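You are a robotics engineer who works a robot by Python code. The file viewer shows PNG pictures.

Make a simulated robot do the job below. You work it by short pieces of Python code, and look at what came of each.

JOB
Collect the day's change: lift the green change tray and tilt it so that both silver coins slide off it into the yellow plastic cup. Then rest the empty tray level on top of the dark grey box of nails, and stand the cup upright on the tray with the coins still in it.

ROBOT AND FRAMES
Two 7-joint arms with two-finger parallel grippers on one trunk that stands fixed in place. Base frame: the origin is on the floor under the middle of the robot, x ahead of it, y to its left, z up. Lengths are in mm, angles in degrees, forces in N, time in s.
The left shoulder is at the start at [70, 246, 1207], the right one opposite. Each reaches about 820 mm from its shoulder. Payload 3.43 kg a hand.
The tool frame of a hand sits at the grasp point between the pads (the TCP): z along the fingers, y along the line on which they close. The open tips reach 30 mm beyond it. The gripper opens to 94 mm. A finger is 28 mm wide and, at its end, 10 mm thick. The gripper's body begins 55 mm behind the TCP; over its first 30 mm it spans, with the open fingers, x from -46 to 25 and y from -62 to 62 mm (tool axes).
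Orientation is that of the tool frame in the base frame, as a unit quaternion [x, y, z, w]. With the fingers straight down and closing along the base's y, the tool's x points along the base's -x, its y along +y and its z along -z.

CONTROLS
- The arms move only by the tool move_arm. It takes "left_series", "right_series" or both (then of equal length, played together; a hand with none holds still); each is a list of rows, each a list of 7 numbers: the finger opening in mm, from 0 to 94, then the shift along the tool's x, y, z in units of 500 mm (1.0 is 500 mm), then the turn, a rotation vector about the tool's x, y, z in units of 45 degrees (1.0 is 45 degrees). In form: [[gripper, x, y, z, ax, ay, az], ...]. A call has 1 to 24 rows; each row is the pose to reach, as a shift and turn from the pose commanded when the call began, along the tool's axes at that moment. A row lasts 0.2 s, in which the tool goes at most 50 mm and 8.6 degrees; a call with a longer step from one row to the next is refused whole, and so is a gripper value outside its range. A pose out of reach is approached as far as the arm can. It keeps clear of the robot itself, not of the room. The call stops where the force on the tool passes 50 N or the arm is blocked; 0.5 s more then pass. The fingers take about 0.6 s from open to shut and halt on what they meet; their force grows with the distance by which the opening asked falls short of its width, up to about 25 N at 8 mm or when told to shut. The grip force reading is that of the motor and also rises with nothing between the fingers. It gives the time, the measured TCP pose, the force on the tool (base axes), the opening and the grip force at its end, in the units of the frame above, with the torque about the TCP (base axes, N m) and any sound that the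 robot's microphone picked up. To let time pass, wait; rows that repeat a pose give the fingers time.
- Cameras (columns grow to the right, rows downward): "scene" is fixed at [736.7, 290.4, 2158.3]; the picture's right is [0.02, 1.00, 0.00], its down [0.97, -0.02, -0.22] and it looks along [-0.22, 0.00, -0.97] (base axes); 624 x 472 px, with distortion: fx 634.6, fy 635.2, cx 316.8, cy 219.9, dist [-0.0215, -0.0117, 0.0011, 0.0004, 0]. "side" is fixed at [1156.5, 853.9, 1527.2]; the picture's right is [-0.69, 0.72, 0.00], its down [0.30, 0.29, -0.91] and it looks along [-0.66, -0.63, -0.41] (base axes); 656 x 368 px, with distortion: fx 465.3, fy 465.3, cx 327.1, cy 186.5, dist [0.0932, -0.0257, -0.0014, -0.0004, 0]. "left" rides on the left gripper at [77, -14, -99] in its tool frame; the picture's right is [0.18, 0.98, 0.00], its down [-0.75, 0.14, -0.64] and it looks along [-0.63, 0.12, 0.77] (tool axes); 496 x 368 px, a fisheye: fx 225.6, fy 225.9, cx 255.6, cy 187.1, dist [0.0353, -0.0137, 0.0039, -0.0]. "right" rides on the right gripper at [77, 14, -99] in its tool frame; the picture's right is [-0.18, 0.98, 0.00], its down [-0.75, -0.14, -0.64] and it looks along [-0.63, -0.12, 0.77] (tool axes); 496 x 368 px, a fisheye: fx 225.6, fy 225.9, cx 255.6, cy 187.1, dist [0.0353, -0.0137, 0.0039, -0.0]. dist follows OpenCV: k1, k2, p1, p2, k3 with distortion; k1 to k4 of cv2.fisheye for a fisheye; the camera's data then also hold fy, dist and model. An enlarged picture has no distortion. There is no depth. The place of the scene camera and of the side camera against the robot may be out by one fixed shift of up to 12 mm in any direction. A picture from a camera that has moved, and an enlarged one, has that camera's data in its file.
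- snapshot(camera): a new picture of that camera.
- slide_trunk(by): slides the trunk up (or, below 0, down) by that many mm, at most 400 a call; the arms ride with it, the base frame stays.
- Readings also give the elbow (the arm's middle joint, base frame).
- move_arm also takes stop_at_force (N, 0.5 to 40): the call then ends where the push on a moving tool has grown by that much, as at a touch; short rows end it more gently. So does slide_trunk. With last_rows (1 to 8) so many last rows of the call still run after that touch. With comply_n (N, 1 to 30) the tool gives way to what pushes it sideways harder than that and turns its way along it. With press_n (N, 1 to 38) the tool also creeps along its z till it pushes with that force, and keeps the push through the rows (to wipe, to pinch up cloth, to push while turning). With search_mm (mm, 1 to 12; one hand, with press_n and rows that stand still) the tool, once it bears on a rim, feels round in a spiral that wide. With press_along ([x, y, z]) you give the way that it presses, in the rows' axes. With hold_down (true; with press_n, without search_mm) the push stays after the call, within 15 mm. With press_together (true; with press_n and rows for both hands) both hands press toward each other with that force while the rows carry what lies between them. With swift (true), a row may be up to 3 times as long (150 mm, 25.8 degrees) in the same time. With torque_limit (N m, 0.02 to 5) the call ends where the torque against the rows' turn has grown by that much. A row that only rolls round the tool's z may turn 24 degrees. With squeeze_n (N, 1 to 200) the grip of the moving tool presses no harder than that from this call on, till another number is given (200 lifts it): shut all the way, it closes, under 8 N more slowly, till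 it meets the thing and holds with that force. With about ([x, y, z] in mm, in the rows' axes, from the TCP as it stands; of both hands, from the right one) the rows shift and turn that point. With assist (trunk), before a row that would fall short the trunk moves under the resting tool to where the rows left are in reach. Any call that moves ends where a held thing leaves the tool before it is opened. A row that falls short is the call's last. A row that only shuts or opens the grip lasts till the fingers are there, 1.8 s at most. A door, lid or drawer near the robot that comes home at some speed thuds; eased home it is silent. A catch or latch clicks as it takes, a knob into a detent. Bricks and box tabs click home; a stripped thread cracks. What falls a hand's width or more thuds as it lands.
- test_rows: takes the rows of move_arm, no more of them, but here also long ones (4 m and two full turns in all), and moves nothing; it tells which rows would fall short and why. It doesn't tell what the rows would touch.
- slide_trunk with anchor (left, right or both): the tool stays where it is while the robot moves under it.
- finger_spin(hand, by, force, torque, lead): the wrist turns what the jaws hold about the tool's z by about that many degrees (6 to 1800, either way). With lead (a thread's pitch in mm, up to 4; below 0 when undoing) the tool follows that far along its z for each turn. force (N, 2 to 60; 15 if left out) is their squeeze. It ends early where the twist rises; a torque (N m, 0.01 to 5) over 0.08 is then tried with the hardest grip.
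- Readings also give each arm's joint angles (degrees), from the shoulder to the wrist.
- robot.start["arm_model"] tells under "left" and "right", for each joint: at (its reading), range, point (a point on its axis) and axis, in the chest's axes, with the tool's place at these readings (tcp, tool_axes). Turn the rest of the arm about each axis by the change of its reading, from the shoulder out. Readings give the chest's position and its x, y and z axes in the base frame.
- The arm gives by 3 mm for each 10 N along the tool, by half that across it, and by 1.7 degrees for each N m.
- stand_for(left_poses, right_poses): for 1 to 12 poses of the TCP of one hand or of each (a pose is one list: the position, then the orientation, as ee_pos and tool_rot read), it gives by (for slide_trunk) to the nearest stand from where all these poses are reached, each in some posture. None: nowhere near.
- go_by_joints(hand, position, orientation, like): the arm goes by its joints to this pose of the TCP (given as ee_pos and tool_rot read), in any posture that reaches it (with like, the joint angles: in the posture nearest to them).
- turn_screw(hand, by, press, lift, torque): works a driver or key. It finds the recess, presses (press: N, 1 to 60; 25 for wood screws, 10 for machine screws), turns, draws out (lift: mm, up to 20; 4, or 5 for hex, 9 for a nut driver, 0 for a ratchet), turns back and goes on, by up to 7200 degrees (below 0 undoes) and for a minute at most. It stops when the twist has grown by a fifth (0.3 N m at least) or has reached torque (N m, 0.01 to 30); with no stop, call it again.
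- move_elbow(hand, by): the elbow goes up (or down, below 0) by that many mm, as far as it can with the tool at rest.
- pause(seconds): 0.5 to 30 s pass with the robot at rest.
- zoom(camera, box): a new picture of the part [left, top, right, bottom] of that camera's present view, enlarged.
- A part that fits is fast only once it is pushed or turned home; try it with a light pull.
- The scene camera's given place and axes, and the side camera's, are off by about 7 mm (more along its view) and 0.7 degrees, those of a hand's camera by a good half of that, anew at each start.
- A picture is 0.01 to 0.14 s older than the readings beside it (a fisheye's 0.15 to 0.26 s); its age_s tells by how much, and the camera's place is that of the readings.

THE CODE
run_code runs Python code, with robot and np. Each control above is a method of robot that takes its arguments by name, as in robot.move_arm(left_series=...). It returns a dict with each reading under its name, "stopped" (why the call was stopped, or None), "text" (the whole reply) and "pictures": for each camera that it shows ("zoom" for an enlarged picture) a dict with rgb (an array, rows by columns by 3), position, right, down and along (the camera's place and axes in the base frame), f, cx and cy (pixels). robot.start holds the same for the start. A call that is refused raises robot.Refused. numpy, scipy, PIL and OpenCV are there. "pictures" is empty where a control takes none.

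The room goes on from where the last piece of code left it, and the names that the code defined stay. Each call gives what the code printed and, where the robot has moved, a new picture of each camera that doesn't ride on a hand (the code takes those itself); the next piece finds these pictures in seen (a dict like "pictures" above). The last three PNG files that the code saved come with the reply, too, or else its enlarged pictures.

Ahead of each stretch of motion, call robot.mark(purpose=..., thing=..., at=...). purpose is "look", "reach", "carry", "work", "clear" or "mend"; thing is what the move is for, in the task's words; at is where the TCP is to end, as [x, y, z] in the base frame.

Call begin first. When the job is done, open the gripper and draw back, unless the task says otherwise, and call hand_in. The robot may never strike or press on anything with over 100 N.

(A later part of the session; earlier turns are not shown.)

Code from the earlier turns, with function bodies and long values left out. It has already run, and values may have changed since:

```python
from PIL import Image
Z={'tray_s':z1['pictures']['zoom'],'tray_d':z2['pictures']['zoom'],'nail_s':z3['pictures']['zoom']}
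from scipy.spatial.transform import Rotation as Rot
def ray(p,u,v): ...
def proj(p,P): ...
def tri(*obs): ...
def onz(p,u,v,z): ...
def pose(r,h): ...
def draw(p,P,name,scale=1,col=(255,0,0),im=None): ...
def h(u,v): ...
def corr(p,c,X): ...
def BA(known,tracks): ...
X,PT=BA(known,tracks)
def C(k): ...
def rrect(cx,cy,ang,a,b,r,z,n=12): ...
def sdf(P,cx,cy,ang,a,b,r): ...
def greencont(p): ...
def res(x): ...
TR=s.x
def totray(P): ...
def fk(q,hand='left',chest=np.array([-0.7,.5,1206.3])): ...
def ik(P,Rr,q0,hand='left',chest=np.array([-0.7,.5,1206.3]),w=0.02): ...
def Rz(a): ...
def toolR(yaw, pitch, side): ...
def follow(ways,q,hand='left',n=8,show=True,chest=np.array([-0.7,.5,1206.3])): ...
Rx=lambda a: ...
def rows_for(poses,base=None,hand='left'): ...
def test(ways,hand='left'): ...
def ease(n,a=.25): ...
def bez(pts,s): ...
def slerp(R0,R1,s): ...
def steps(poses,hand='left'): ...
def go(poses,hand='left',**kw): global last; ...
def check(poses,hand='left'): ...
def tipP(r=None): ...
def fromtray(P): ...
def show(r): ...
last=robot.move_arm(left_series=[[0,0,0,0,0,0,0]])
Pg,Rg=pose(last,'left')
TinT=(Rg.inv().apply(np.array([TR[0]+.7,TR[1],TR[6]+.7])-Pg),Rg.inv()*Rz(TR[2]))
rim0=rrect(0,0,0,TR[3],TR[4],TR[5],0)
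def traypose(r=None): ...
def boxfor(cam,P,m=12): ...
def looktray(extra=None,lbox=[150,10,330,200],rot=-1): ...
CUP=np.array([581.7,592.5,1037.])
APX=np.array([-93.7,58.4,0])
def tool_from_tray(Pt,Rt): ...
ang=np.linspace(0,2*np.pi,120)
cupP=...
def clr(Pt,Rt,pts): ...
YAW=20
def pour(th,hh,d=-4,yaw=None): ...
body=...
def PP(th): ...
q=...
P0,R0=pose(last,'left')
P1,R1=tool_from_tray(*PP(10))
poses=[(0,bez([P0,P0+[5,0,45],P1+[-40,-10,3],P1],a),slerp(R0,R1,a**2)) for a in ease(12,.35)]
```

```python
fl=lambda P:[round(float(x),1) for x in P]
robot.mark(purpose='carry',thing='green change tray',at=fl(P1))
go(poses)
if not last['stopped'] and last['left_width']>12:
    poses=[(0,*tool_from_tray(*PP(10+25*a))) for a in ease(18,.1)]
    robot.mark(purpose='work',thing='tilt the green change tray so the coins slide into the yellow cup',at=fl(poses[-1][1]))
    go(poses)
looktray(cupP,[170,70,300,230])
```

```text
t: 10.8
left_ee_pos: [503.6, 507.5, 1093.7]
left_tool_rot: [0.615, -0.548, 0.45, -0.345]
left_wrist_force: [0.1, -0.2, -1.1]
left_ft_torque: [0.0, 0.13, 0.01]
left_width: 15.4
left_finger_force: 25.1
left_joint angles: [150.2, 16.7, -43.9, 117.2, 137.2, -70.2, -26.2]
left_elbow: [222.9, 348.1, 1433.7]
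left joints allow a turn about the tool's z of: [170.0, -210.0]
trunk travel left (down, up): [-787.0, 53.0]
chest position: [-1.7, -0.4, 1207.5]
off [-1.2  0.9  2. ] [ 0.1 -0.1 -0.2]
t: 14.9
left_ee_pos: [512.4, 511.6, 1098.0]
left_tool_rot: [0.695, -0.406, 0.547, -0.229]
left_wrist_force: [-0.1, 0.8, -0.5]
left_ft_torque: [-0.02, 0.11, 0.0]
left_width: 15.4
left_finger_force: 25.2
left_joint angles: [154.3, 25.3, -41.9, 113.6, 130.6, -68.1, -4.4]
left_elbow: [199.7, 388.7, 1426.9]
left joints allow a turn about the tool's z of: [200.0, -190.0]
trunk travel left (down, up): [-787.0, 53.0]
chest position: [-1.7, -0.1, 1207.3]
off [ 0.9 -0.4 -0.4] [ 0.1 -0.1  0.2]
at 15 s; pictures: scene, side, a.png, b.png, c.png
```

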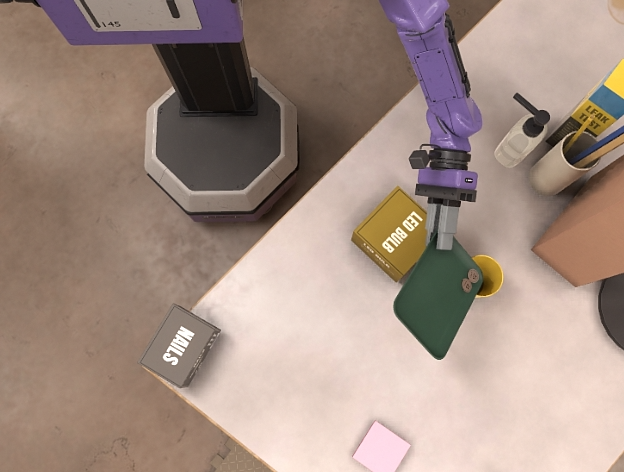

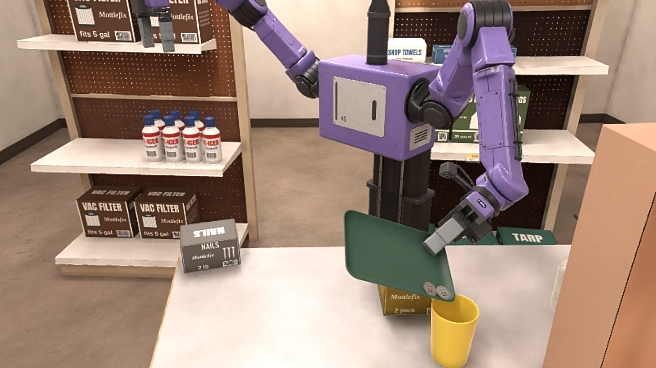

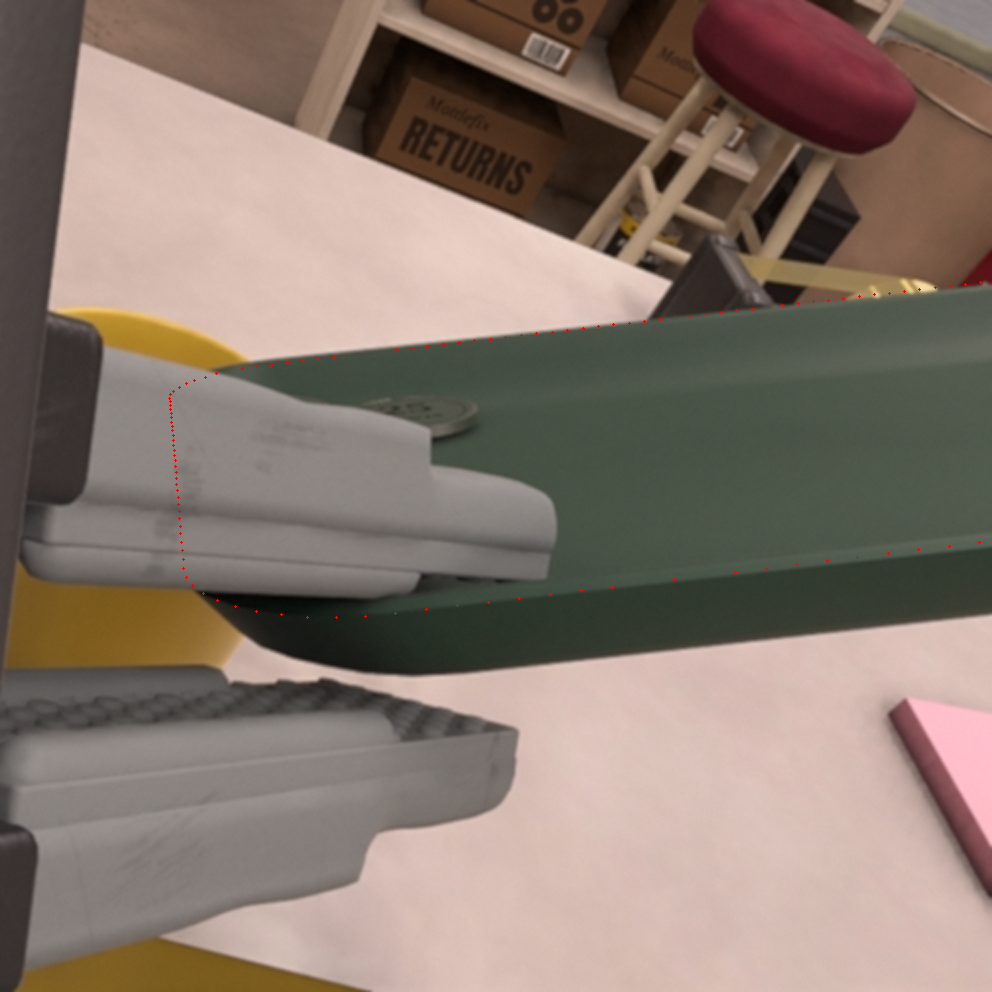

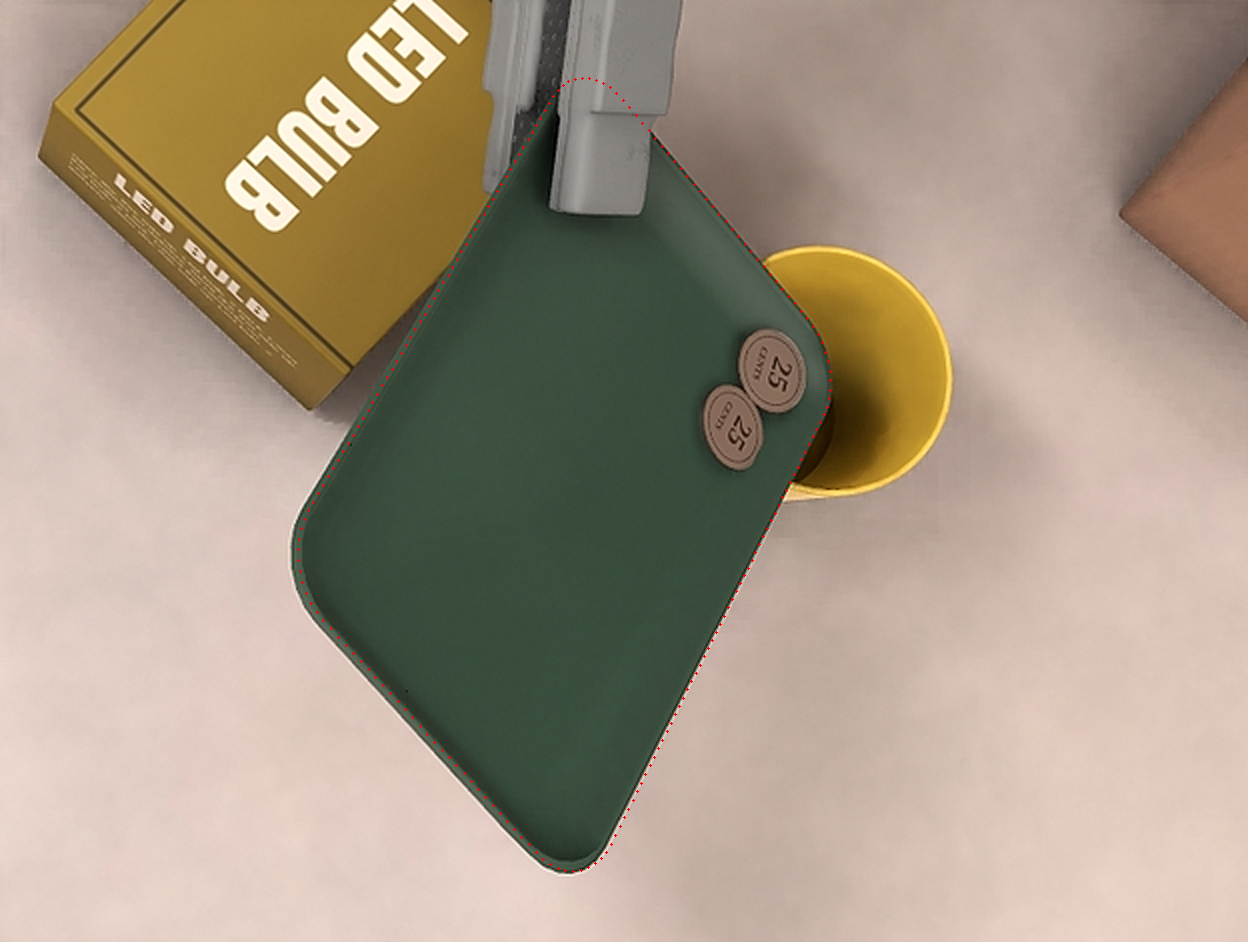

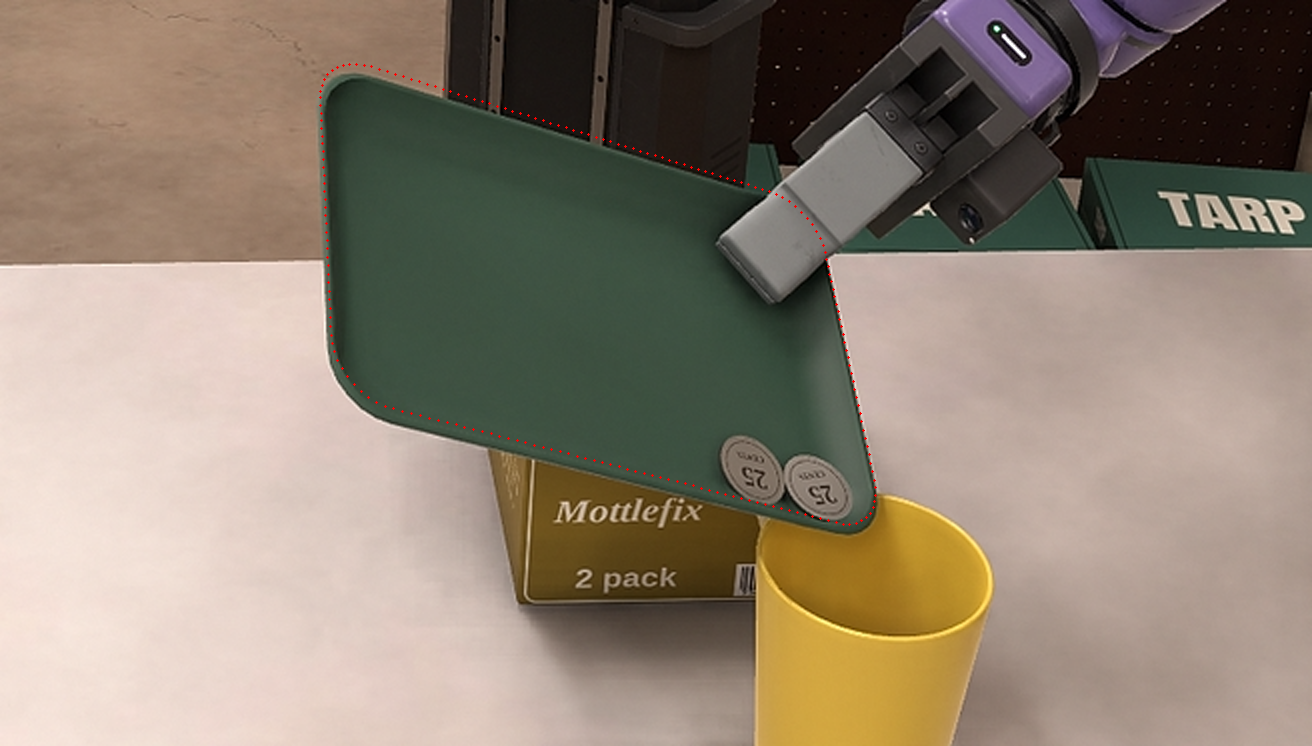

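```python
def PP2(th):
    Pt,Rt=PP(th);k=np.interp(th,[35,48],[0,1]);return Pt+k*np.array([-3.5,0,1.5]),Rt
poses=[(0,*tool_from_tray(*PP2(35+33*a))) for a in ease(17,.12)]
robot.mark(purpose='work',thing='tilt the green change tray so the coins slide into the yellow cup',at=fl(poses[-1][1]))
go(poses)
looktray(cupP,[170,70,300,230])
```

```text
t: 18.6
left_ee_pos: [514.4, 532.7, 1112.8]
left_tool_rot: [0.737, -0.158, 0.65, -0.094]
left_wrist_force: [-0.1, 0.6, -1.1]
left_ft_torque: [-0.01, 0.08, 0.0]
left_width: 15.4
left_finger_force: 25.3
left_joint angles: [159.0, 34.3, -41.3, 111.9, 134.2, -69.7, 21.0]
left_elbow: [173.8, 429.1, 1411.8]
left joints allow a turn about the tool's z of: [220.0, -160.0]
trunk travel left (down, up): [-787.0, 53.0]
chest position: [-1.8, -0.2, 1207.4]
off [-0.7 -1.  -0.9] [-0.1  0.2  0.1]
at 19 s; pictures: scene, side, a.png, b.png, c.png
```

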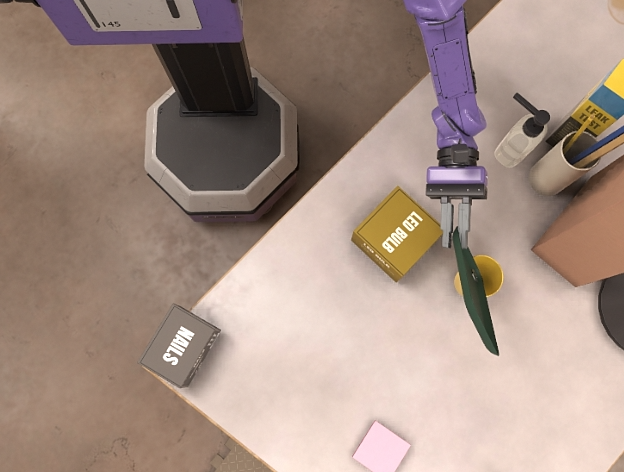

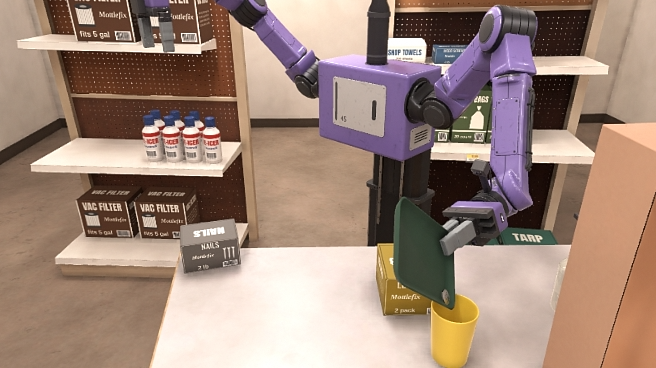

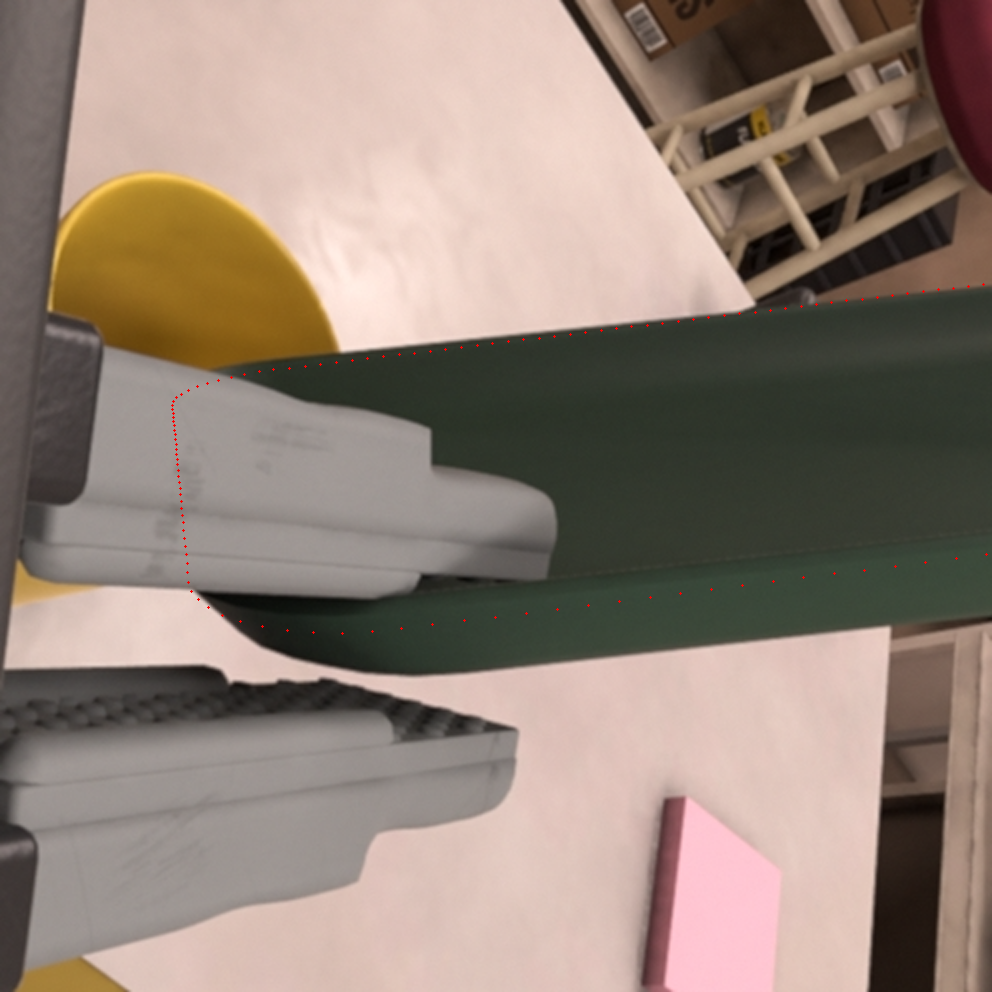

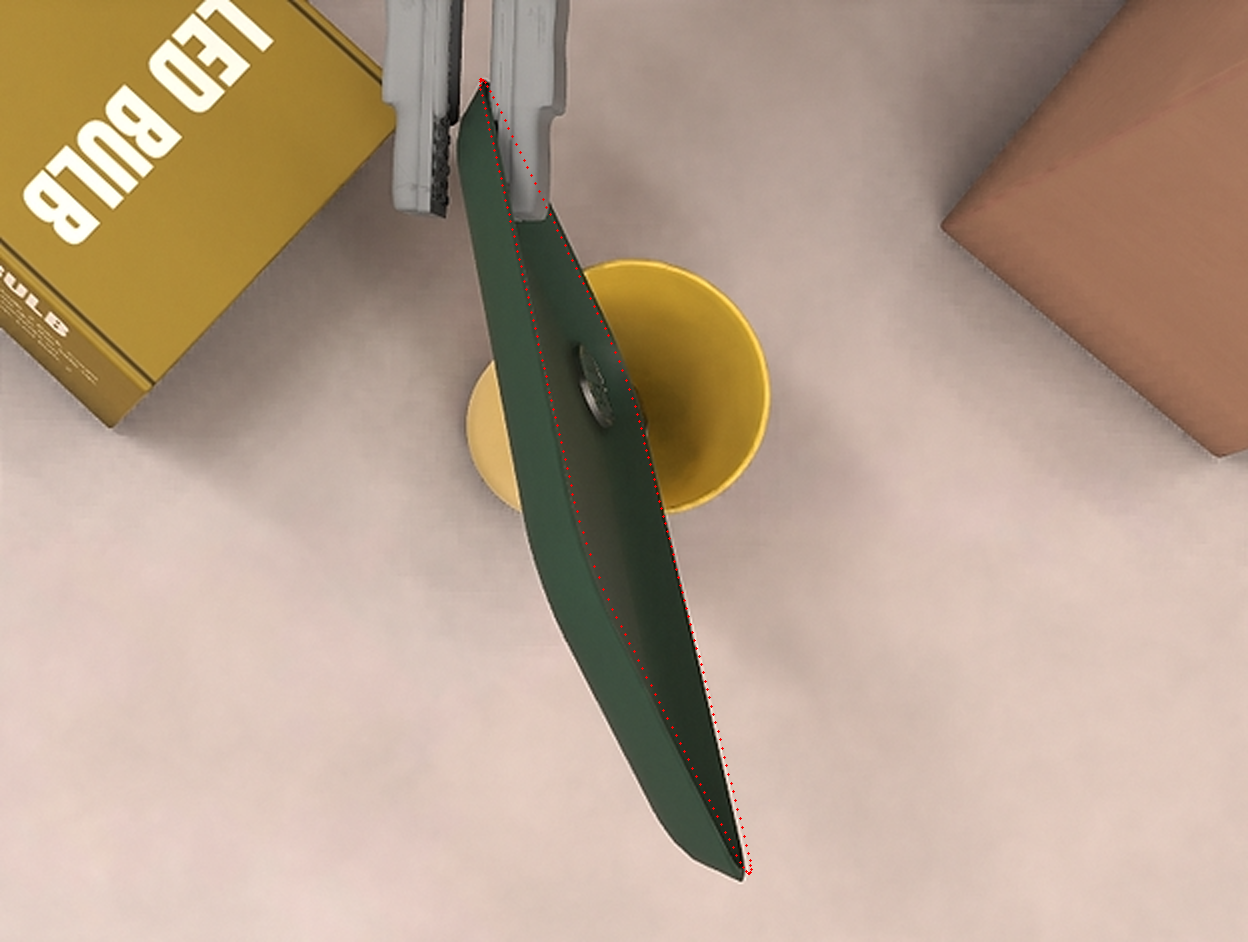

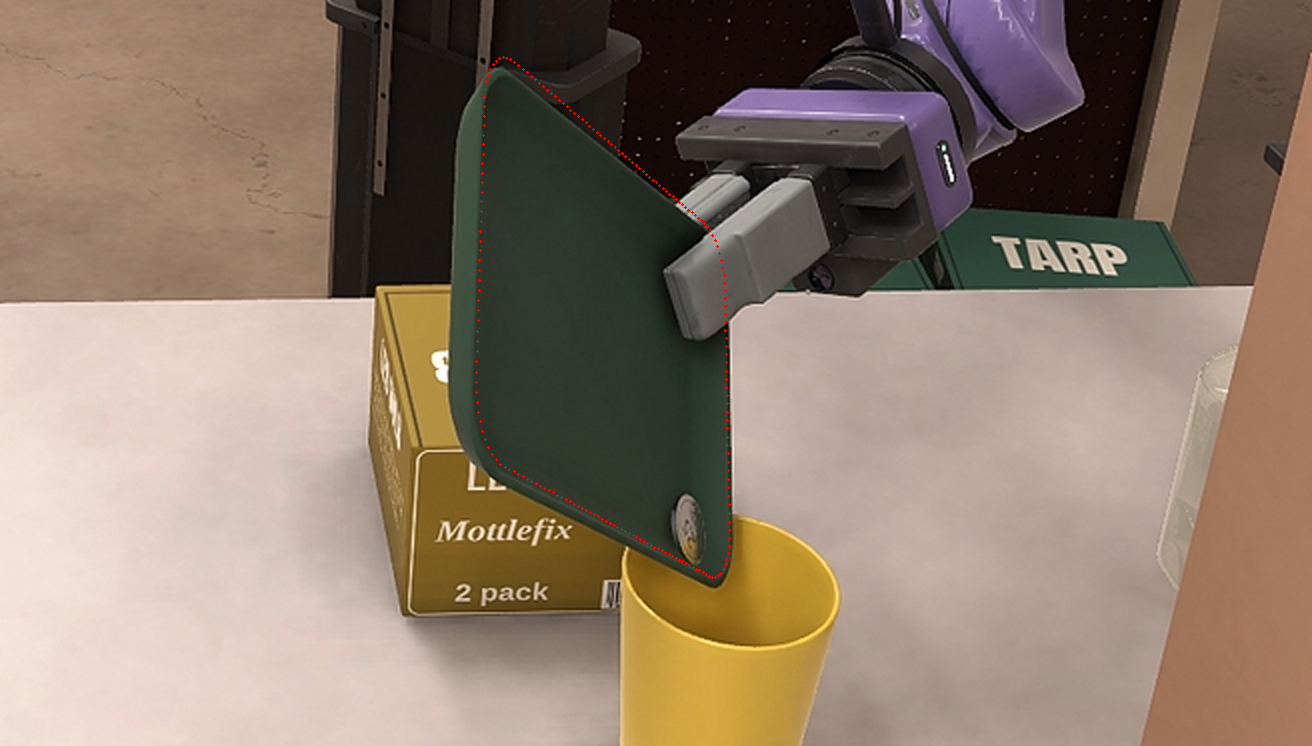

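```python
def PP3(th):
    hh=np.interp(th,[68,85,100],[2,-1,-3]);d=np.interp(th,[68,85],[-4,-2])
    Pt,Rt=pour(th,hh,d,np.interp(th,[68,100],[16,20]));return Pt+[-3,0,0],Rt
poses=[(0,*tool_from_tray(*PP3(68+18*a))) for a in ease(10,.2)]
robot.mark(purpose='work',thing='tilt the green change tray so the coins slide into the yellow cup',at=fl(poses[-1][1]))
go(poses)
looktray(cupP,[170,70,300,230])
```

```text
t: 21.0
left_ee_pos: [510.2, 558.7, 1119.4]
left_tool_rot: [0.715, -0.045, 0.698, -0.003]
left_wrist_force: [-0.5, -0.2, -0.3]
left_ft_torque: [-0.01, 0.1, -0.01]
left_width: 15.4
left_finger_force: 24.9
left_joint angles: [160.8, 40.9, -42.4, 108.1, 133.9, -74.5, 37.2]
left_elbow: [156.8, 450.6, 1395.8]
left joints allow a turn about the tool's z of: [230.0, -140.0]
trunk travel left (down, up): [-787.0, 53.0]
chest position: [-1.8, -0.0, 1207.2]
heard: thud
off [0.7 2.  1.7] [ 0.3  0.2 -0.3]
at 21 s; pictures: scene, side, a.png, b.png, c.png
```

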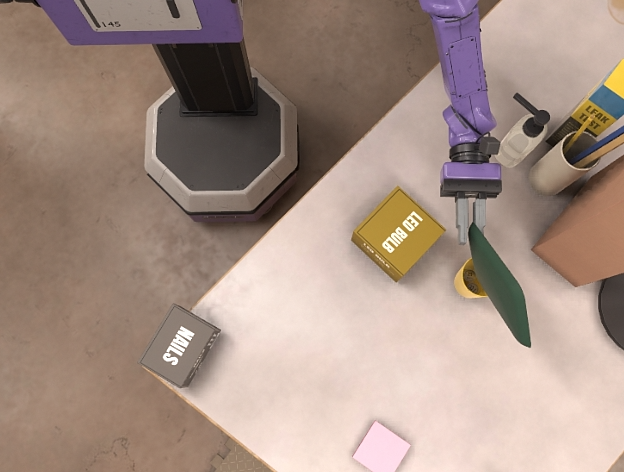

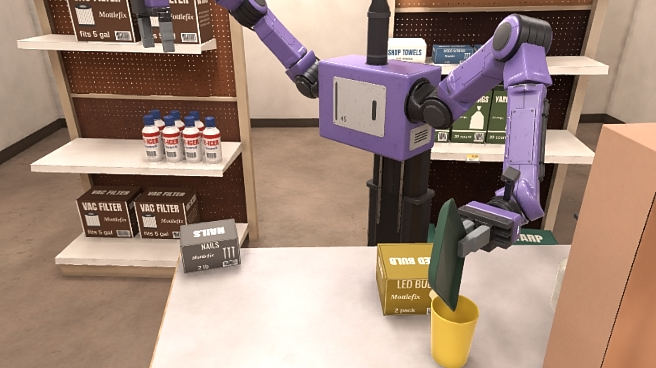

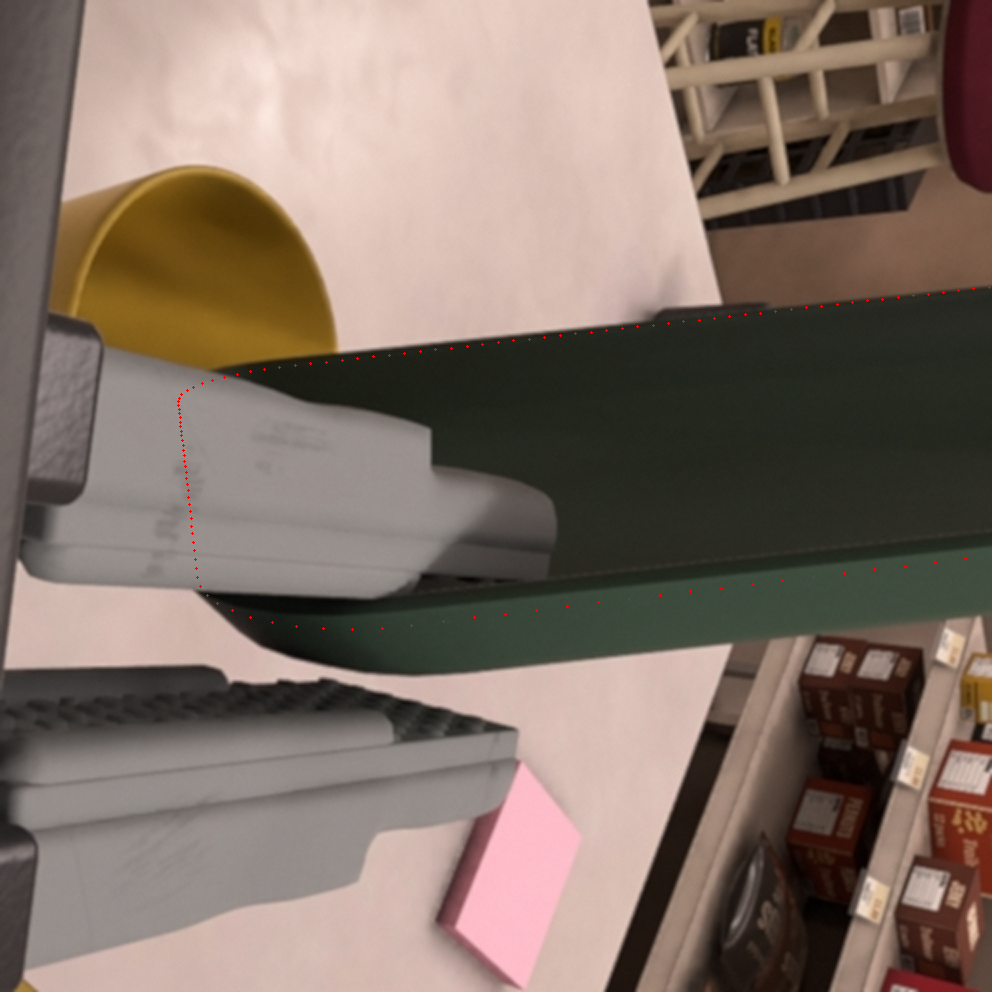

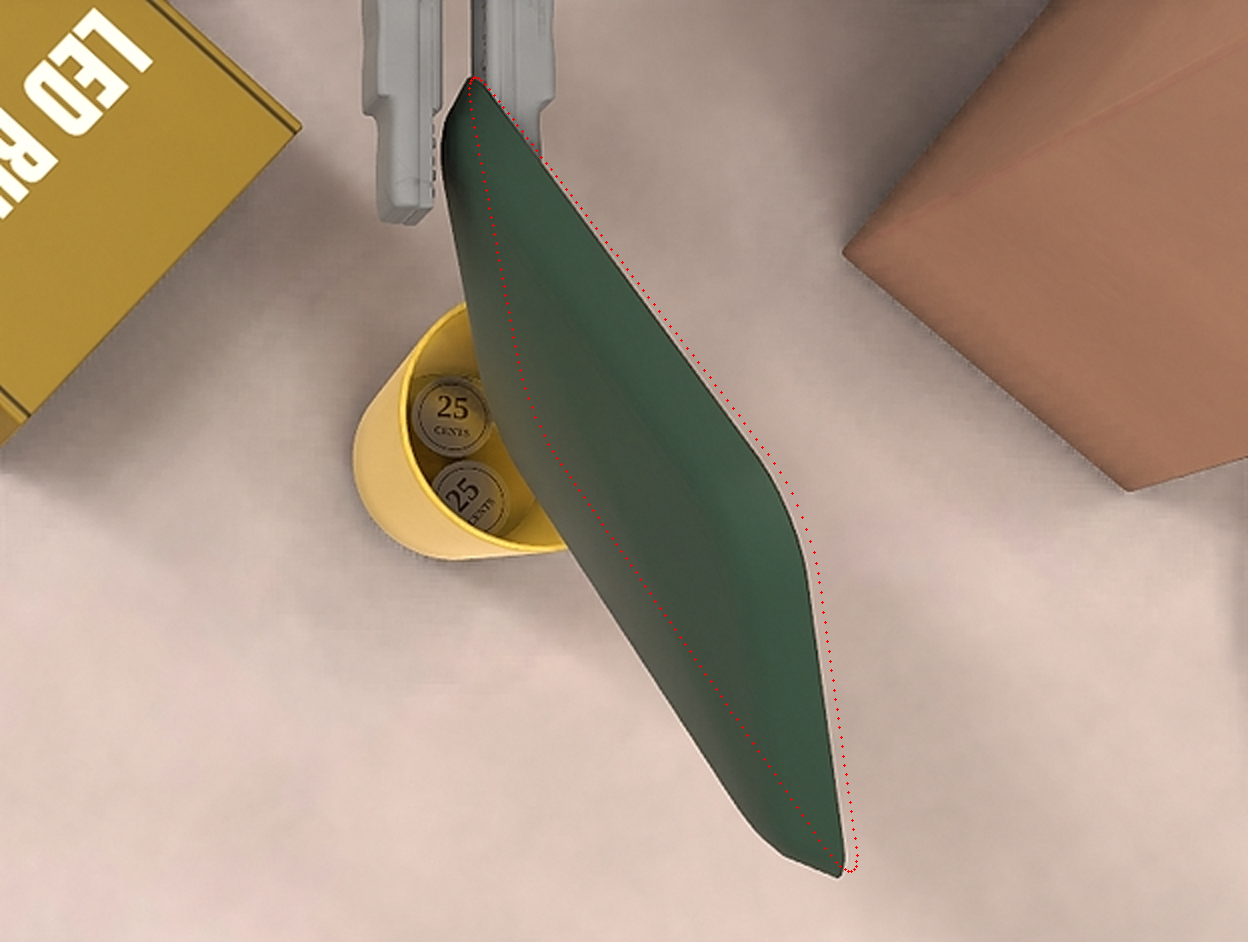

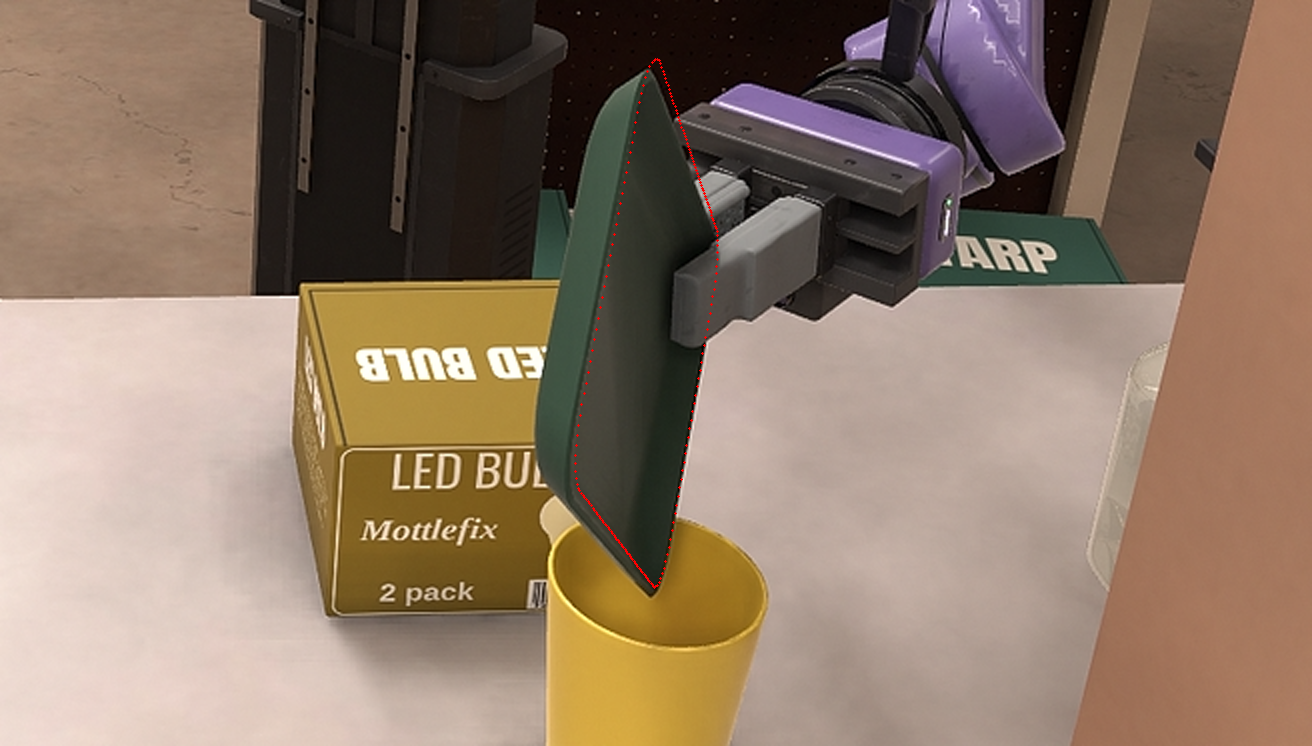

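```python
NB=np.mean([PT['n%d'%i] for i in(1,2,3,4)],0);print(NB)
P0,R0=pose(last,'left')
PPl,RPl=tool_from_tray(NB+[0,0,12.7],Rz(-120.2));P1=PPl+[0,0,22];print(PPl)
poses=[];n=24
for a in ease(n,.3):
    b=min(1,a/.7);b=1-(1-b)**1.5
    Rt=Rz(18.2+(-75.2-18.2)*(1-(1-a)**1.2))*Rx(-86*(1-b))*Rz(-45)
    poses.append((0,bez([P0,P0+[5,-25,55],P1+[-45,110,60],P1],a),Rt*TinT[1].inv()))
print([round(clr(p+r.apply(TinT[0]),r*TinT[1],cupP)) for g,p,r in poses[:10]])
print([round((p+r.apply(body))[:,2].min()) for g,p,r in poses])
print([round((p+r.apply(TinT[0])+(r*TinT[1]).apply(rim0-[0,0,13]))[:,2].min()) for g,p,r in poses])
q=follow([(p,r) for g,p,r in poses[2::3]],np.array(last['left_joint angles']),n=3)
if check(poses):
    robot.mark(purpose='carry',thing='green change tray',at=fl(PPl))
    go(poses)
    looktray(np.array([PT['n%d'%i] for i in(1,2,3,4,5,6)]),[170,5,340,200])
```

```text
[ 690.6   51.7 1007.4]
[ 688.9  156.6 1015.5]
code21:7: RuntimeWarning: invalid value encountered in scalar power
  Rt=Rz(18.2+(-75.2-18.2)*(1-(1-a)**1.2))*Rx(-86*(1-b))*Rz(-45)
Traceback (most recent call last):
  File "code21", line 7, in <module>
    Rt=Rz(18.2+(-75.2-18.2)*(1-(1-a)**1.2))*Rx(-86*(1-b))*Rz(-45)
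       ~~~~~~~~~~~~~~~~~~~~~~~~~~~~~~~~~~~~^~~~~~~~~~~~~~
ValueError: Found zero norm quaternions in `quat`.
at 21 s; pictures: none, as the robot has not moved
```

```python
def ease(n,a=.25):
    t=(np.arange(n)+.5)/n;v=np.minimum(1,np.minimum(t/a,(1-t)/a));v=np.sin(v*np.pi/2);return np.clip(np.cumsum(v)/v.sum(),0,1)
poses=[];n=24
for a in ease(n,.3):
    b=min(1,a/.8);b=1-(1-b)**1.4
    Rt=Rz(18.2+(-75.2-18.2)*(1-(1-a)**1.2))*Rx(-86*(1-b))*Rz(-45)
    poses.append((0,bez([P0,P0+[5,-25,55],P1+[-45,110,60],P1],a),Rt*TinT[1].inv()))
c1=[round(clr(p+r.apply(TinT[0]),r*TinT[1],cupP)) for g,p,r in poses];print(c1)
print([round((p+r.apply(body))[:,2].min()) for g,p,r in poses])
c3=[round((p+r.apply(TinT[0])+(r*TinT[1]).apply(rim0-[0,0,13]))[:,2].min()) for g,p,r in poses];print(c3)
q=follow([(p,r) for g,p,r in poses[2::3]],np.array(last['left_joint angles']),n=3)
if check(poses) and min(c1)>=8 and min(c3)>1020 and steps(poses)[1]<8.6:
    robot.mark(purpose='carry',thing='green change tray',at=fl(PPl))
    go(poses)
    looktray(np.array([PT['n%d'%i] for i in(1,2,3,4,5,6)]),[170,5,340,200])
```

```text
[15, 16, 18, 17, 14, 17, 31, 53, 80, 109, 139, 169, 196, 220, 244, 270, 295, 320, 343, 362, 378, 388, 395, 397]
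[1071, 1073, 1074, 1076, 1077, 1078, 1079, 1078, 1077, 1075, 1073, 1069, 1065, 1061, 1055, 1049, 1042, 1033, 1024, 1016, 1009, 1004, 1001, 1000]
[1038, 1040, 1044, 1050, 1056, 1062, 1067, 1073, 1077, 1080, 1082, 1083, 1083, 1082, 1080, 1076, 1071, 1063, 1053, 1045, 1038, 1033, 1030, 1029]
[ 511.9  553.1 1126.7] err 0.0 0.0 q [159.  38. -43. 106. 128. -76.  38.] elb [ 166.  440. 1401.] wr [ 324.  581. 1140.]
[ 523.9  523.6 1137.2] err 0.0 0.0 q [155.  31. -43. 101. 119. -80.  34.] elb [ 190.  415. 1411.] wr [ 349.  589. 1171.]
[ 550.1  464.8 1135.6] err 0.0 0.0 q [149.  25. -38.  98. 114. -84.  21.] elb [ 222.  384. 1413.] wr [ 396.  563. 1189.]
[ 584.6  389.5 1121.6] err 0.0 0.0 q [142.  18. -30.  95. 114. -85.   5.] elb [ 257.  349. 1404.] wr [ 454.  511. 1186.]
[ 622.1  307.7 1098.8] err 0.0 0.0 q [133.  11. -23.  88. 115. -86.  -8.] elb [ 292.  315. 1380.] wr [ 515.  449. 1167.]
[ 657.5  229.5 1070.9] err 0.0 0.0 q [123.   7. -16.  75. 114. -87. -13.] elb [ 325.  288. 1338.] wr [ 578.  388. 1140.]
[ 681.5  174.4 1046.7] err 0.0 0.0 q [112.   4. -12.  58. 112. -91.  -6.] elb [ 348.  274. 1286.] wr [ 629.  343. 1116.]
[ 688.9  156.6 1037.5] err 0.0 0.0 q [107.   3. -11.  51. 111. -92.  -3.] elb [ 353.  269. 1264.] wr [ 644.  328. 1107.]
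(np.float64(31.3), np.float64(9.0)) every row is in reach
at 21 s; pictures: scene, side
```

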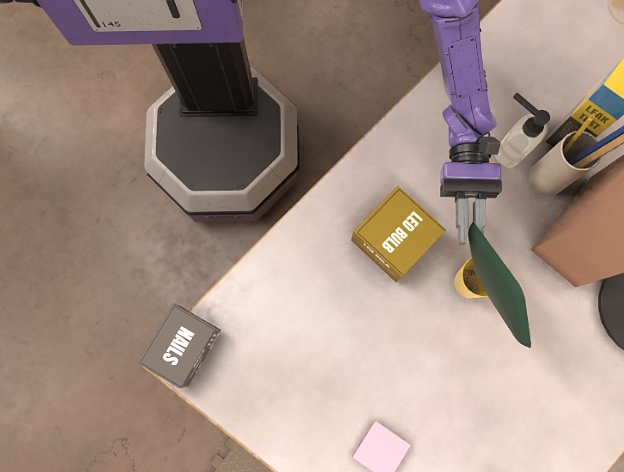

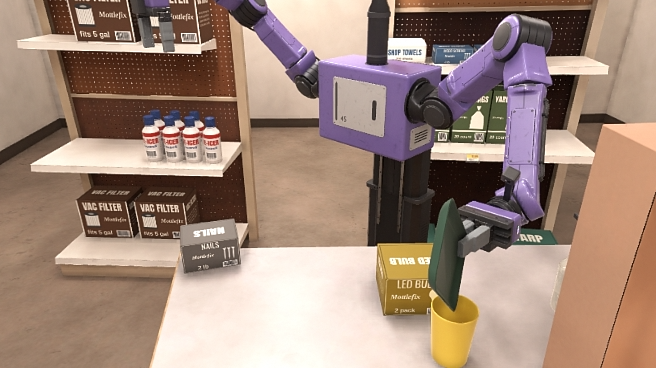

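```python
poses=[]
for a in ease(24,.28):
    b=min(1,a/.85);b=1-(1-b)**1.4
    Rt=Rz(18.2+(-75.2-18.2)*a)*Rx(-86*(1-b))*Rz(-45)
    poses.append((0,bez([P0,P0+[5,-25,55],P1+[-45,110,60],P1],a),Rt*TinT[1].inv()))
c1=[round(clr(p+r.apply(TinT[0]),r*TinT[1],cupP)) for g,p,r in poses];print(c1)
c3=[round((p+r.apply(TinT[0])+(r*TinT[1]).apply(rim0-[0,0,13]))[:,2].min()) for g,p,r in poses];print(c3)
if check(poses) and min(c1)>=8 and min(c3)>1020 and steps(poses)[1]<8.6:
    robot.mark(purpose='carry',thing='green change tray',at=fl(PPl))
    go(poses)
    looktray(np.array([PT['n%d'%i] for i in(1,2,3,4,5,6)]),[170,5,340,200])
```

```text
[15, 16, 18, 17, 14, 16, 29, 49, 74, 103, 133, 163, 193, 220, 245, 269, 294, 318, 341, 361, 377, 388, 394, 397]
[1038, 1040, 1045, 1050, 1056, 1061, 1067, 1071, 1074, 1077, 1079, 1079, 1079, 1078, 1076, 1072, 1068, 1062, 1054, 1046, 1039, 1033, 1030, 1029]
(np.float64(30.7), np.float64(8.2)) every row is in reach
t: 26.1
left_ee_pos: [688.9, 155.4, 1039.3]
left_tool_rot: [-0.11, 0.817, -0.562, 0.075]
left_wrist_force: [0.4, 0.2, -0.4]
left_ft_torque: [0.11, -0.01, -0.03]
left_width: 15.4
left_finger_force: 24.7
left_joint angles: [107.9, 3.3, -10.5, 52.1, 111.3, -91.0, -3.8]
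left_elbow: [356.3, 267.5, 1269.9]
left joints allow a turn about the tool's z of: [170.0, -170.0]
trunk travel left (down, up): [-787.0, 53.0]
chest position: [-1.7, -0.6, 1207.1]
off [-0.  -1.2  1.8] [-0.4 -0.2  0.6]
at 26 s; pictures: scene, side, a.png, b.png, c.png
```

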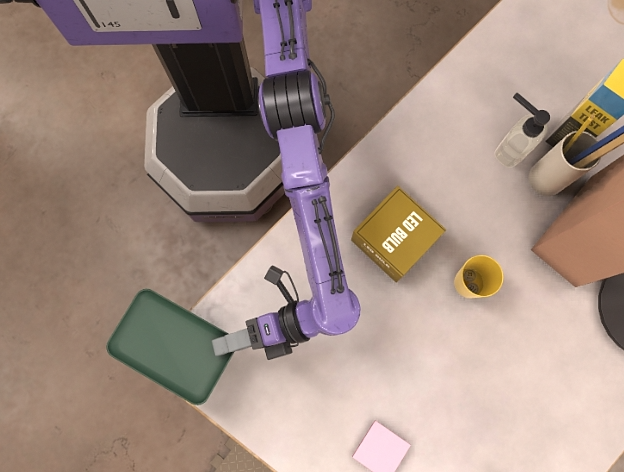

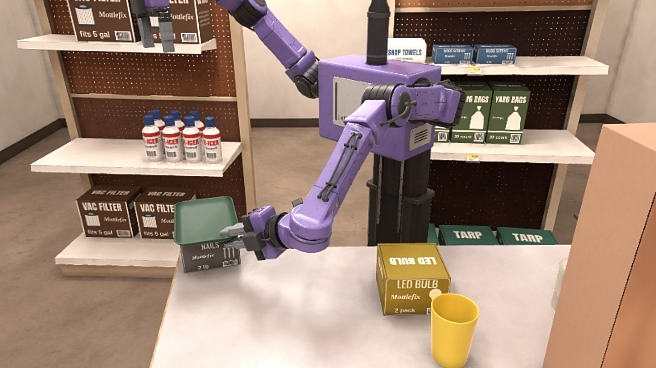

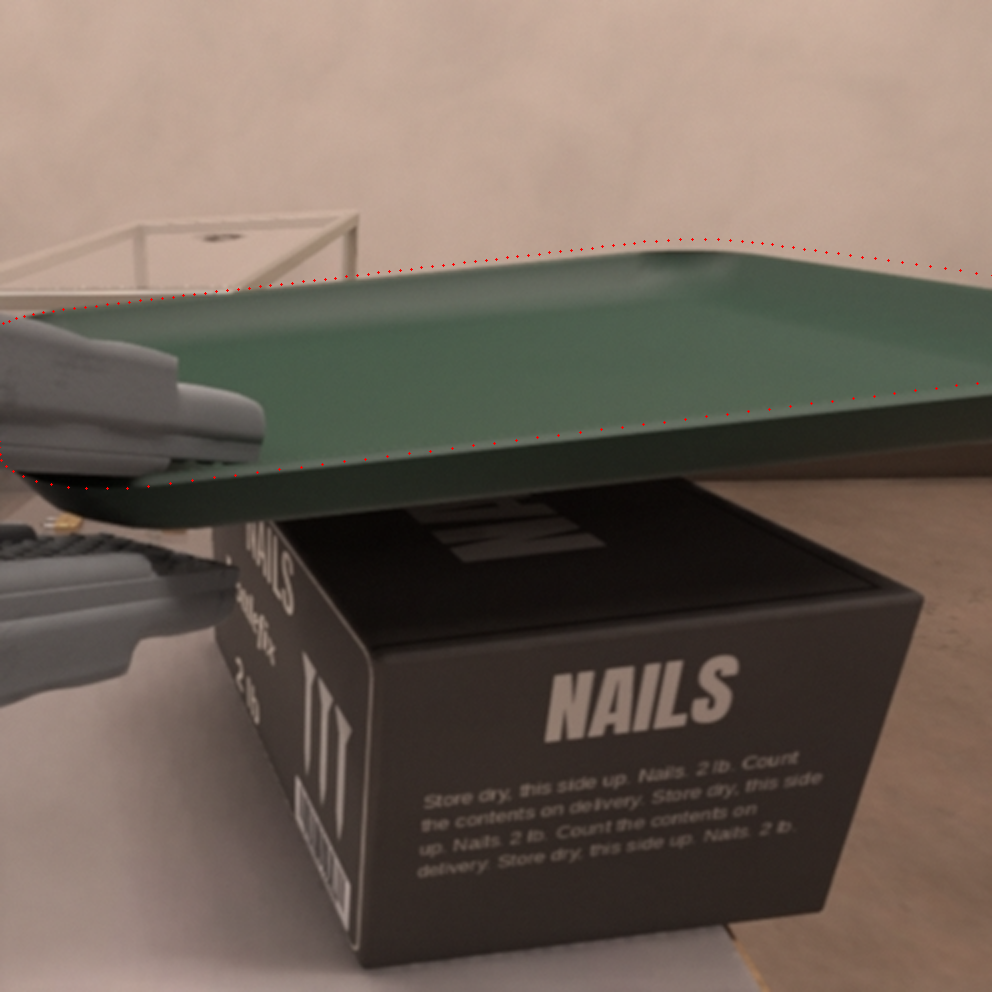

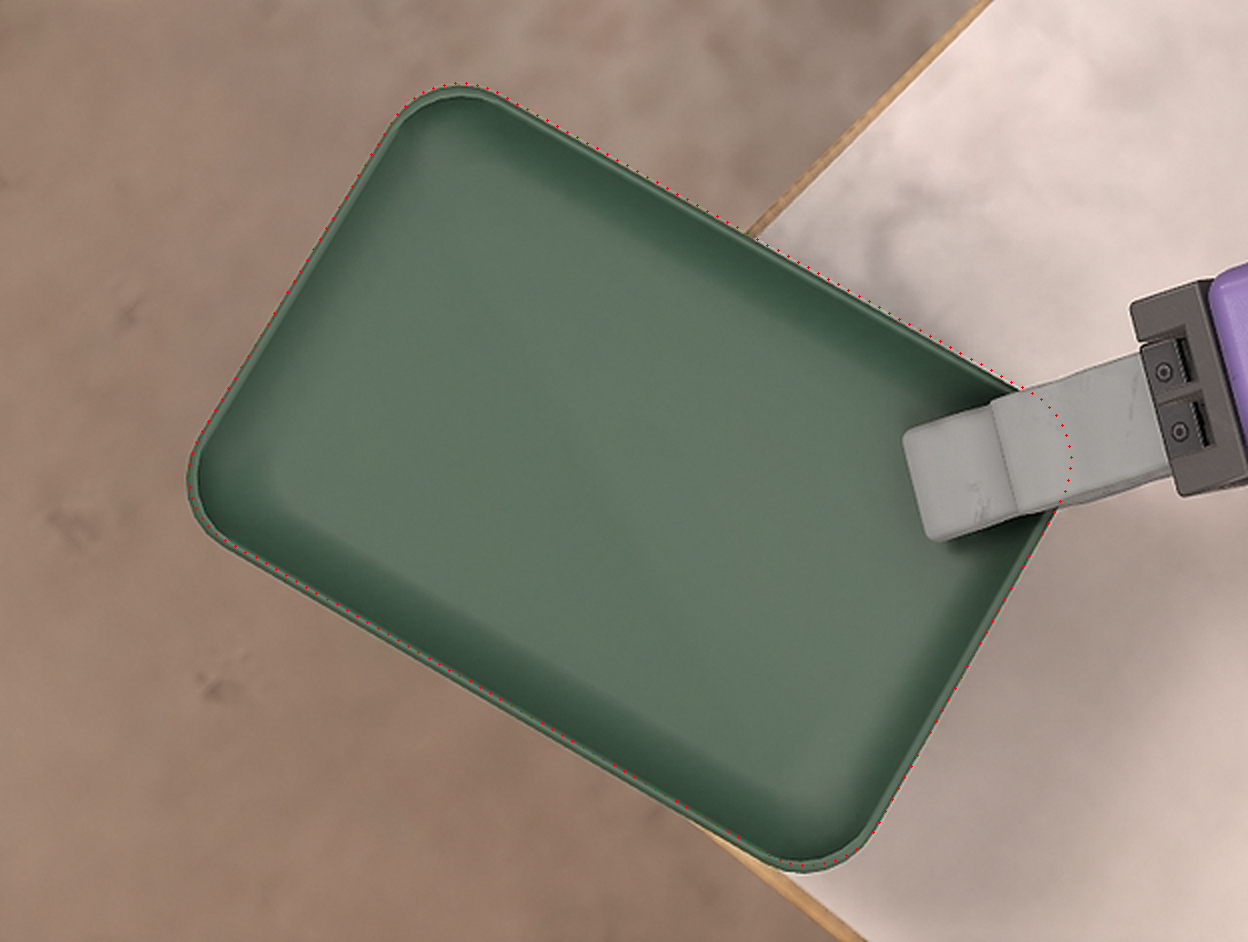

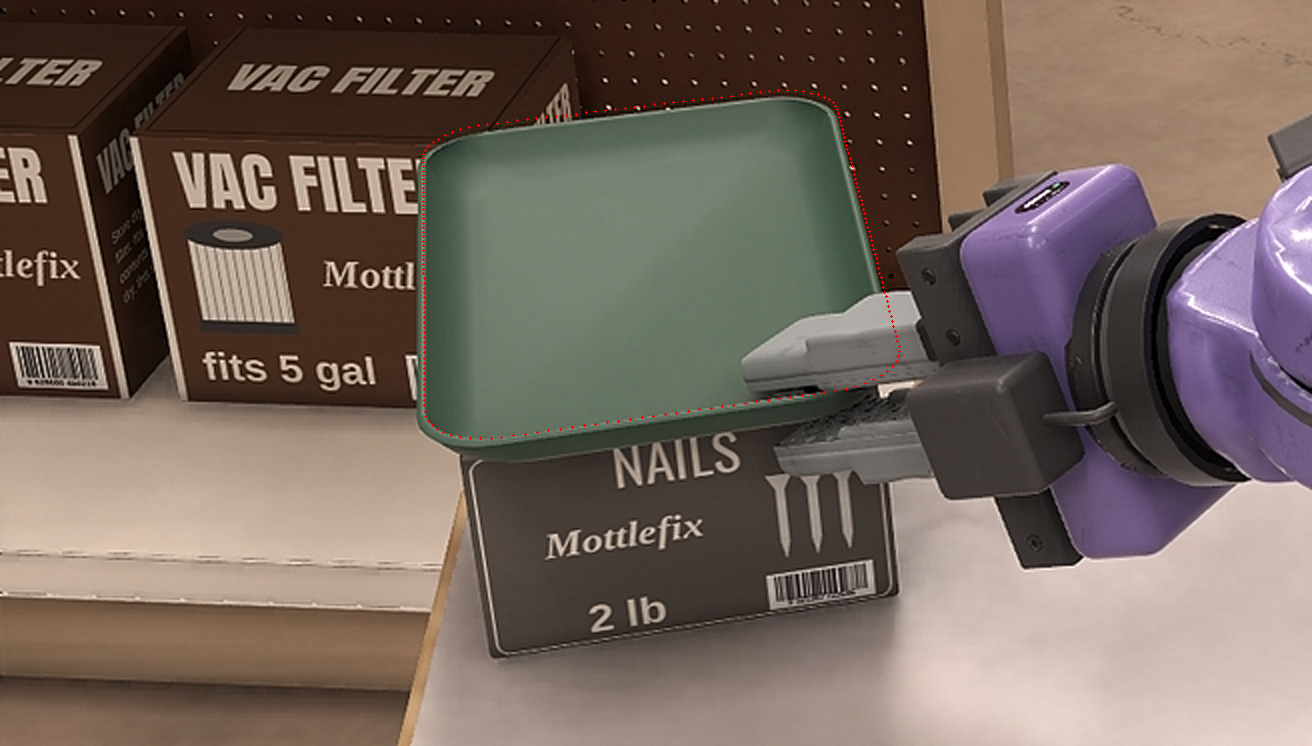

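```python
def hr(u,v): return h(v,991-u)
o,d=ray(C('c_l'),*hr(373,650));t=np.dot(PT['n2'][:2]-o[:2],d[:2])/np.dot(d[:2],d[:2]);print('n2',o+t*d,PT['n2'])
o,d=ray(C('c_l'),*hr(923,597));t=np.dot(PT['n1'][:2]-o[:2],d[:2])/np.dot(d[:2],d[:2]);print('n1',o+t*d,PT['n1'])
P0,R0=pose(last,'left')
P1=np.array([P0[0]-1.5,P0[1]+1.5,1014.]);R1=Rot.from_rotvec(Rz(-75).apply([0,-1,0])*np.radians(.3))*R0
poses=[(0,P0+(P1-P0)*a,slerp(R0,R1,a)) for a in(.12,.3,.48,.64,.76,.84,.9,.95,1)]
robot.mark(purpose='carry',thing='green change tray',at=fl(P1))
go(poses,stop_at_force=2.0)
looktray(np.array([PT['n%d'%i] for i in(1,2,3,4,5,6)]),[170,5,340,200])
```

```text
n2 [ 661.2  120.2 1010.5] [ 661.6  120.5 1006.6]
n1 [ 616.6   42.6 1007.5] [ 616.7   42.7 1006.9]
t: 28.4
left_ee_pos: [688.0, 155.0, 1017.4]
left_tool_rot: [-0.107, 0.815, -0.565, 0.071]
left_wrist_force: [-0.7, 1.1, 0.7]
left_ft_torque: [-0.03, 0.09, 0.0]
left_width: 15.4
left_finger_force: 25.4
left_joint angles: [104.3, 4.2, -9.3, 49.2, 111.0, -91.2, -4.6]
left_elbow: [356.1, 271.4, 1250.6]
left joints allow a turn about the tool's z of: [170.0, -170.0]
trunk travel left (down, up): [-787.0, 53.0]
chest position: [-1.9, -0.5, 1207.1]
stopped in row 9 (left hand): the force on the tool changed by as much as was asked; the commanded pose now lies on the row's line, as far along as the tool got
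off [ 0.6 -1.9  3.4] [-0.1  0.2 -0.5]
at 28 s; pictures: scene, side, a.png, b.png, c.png
```

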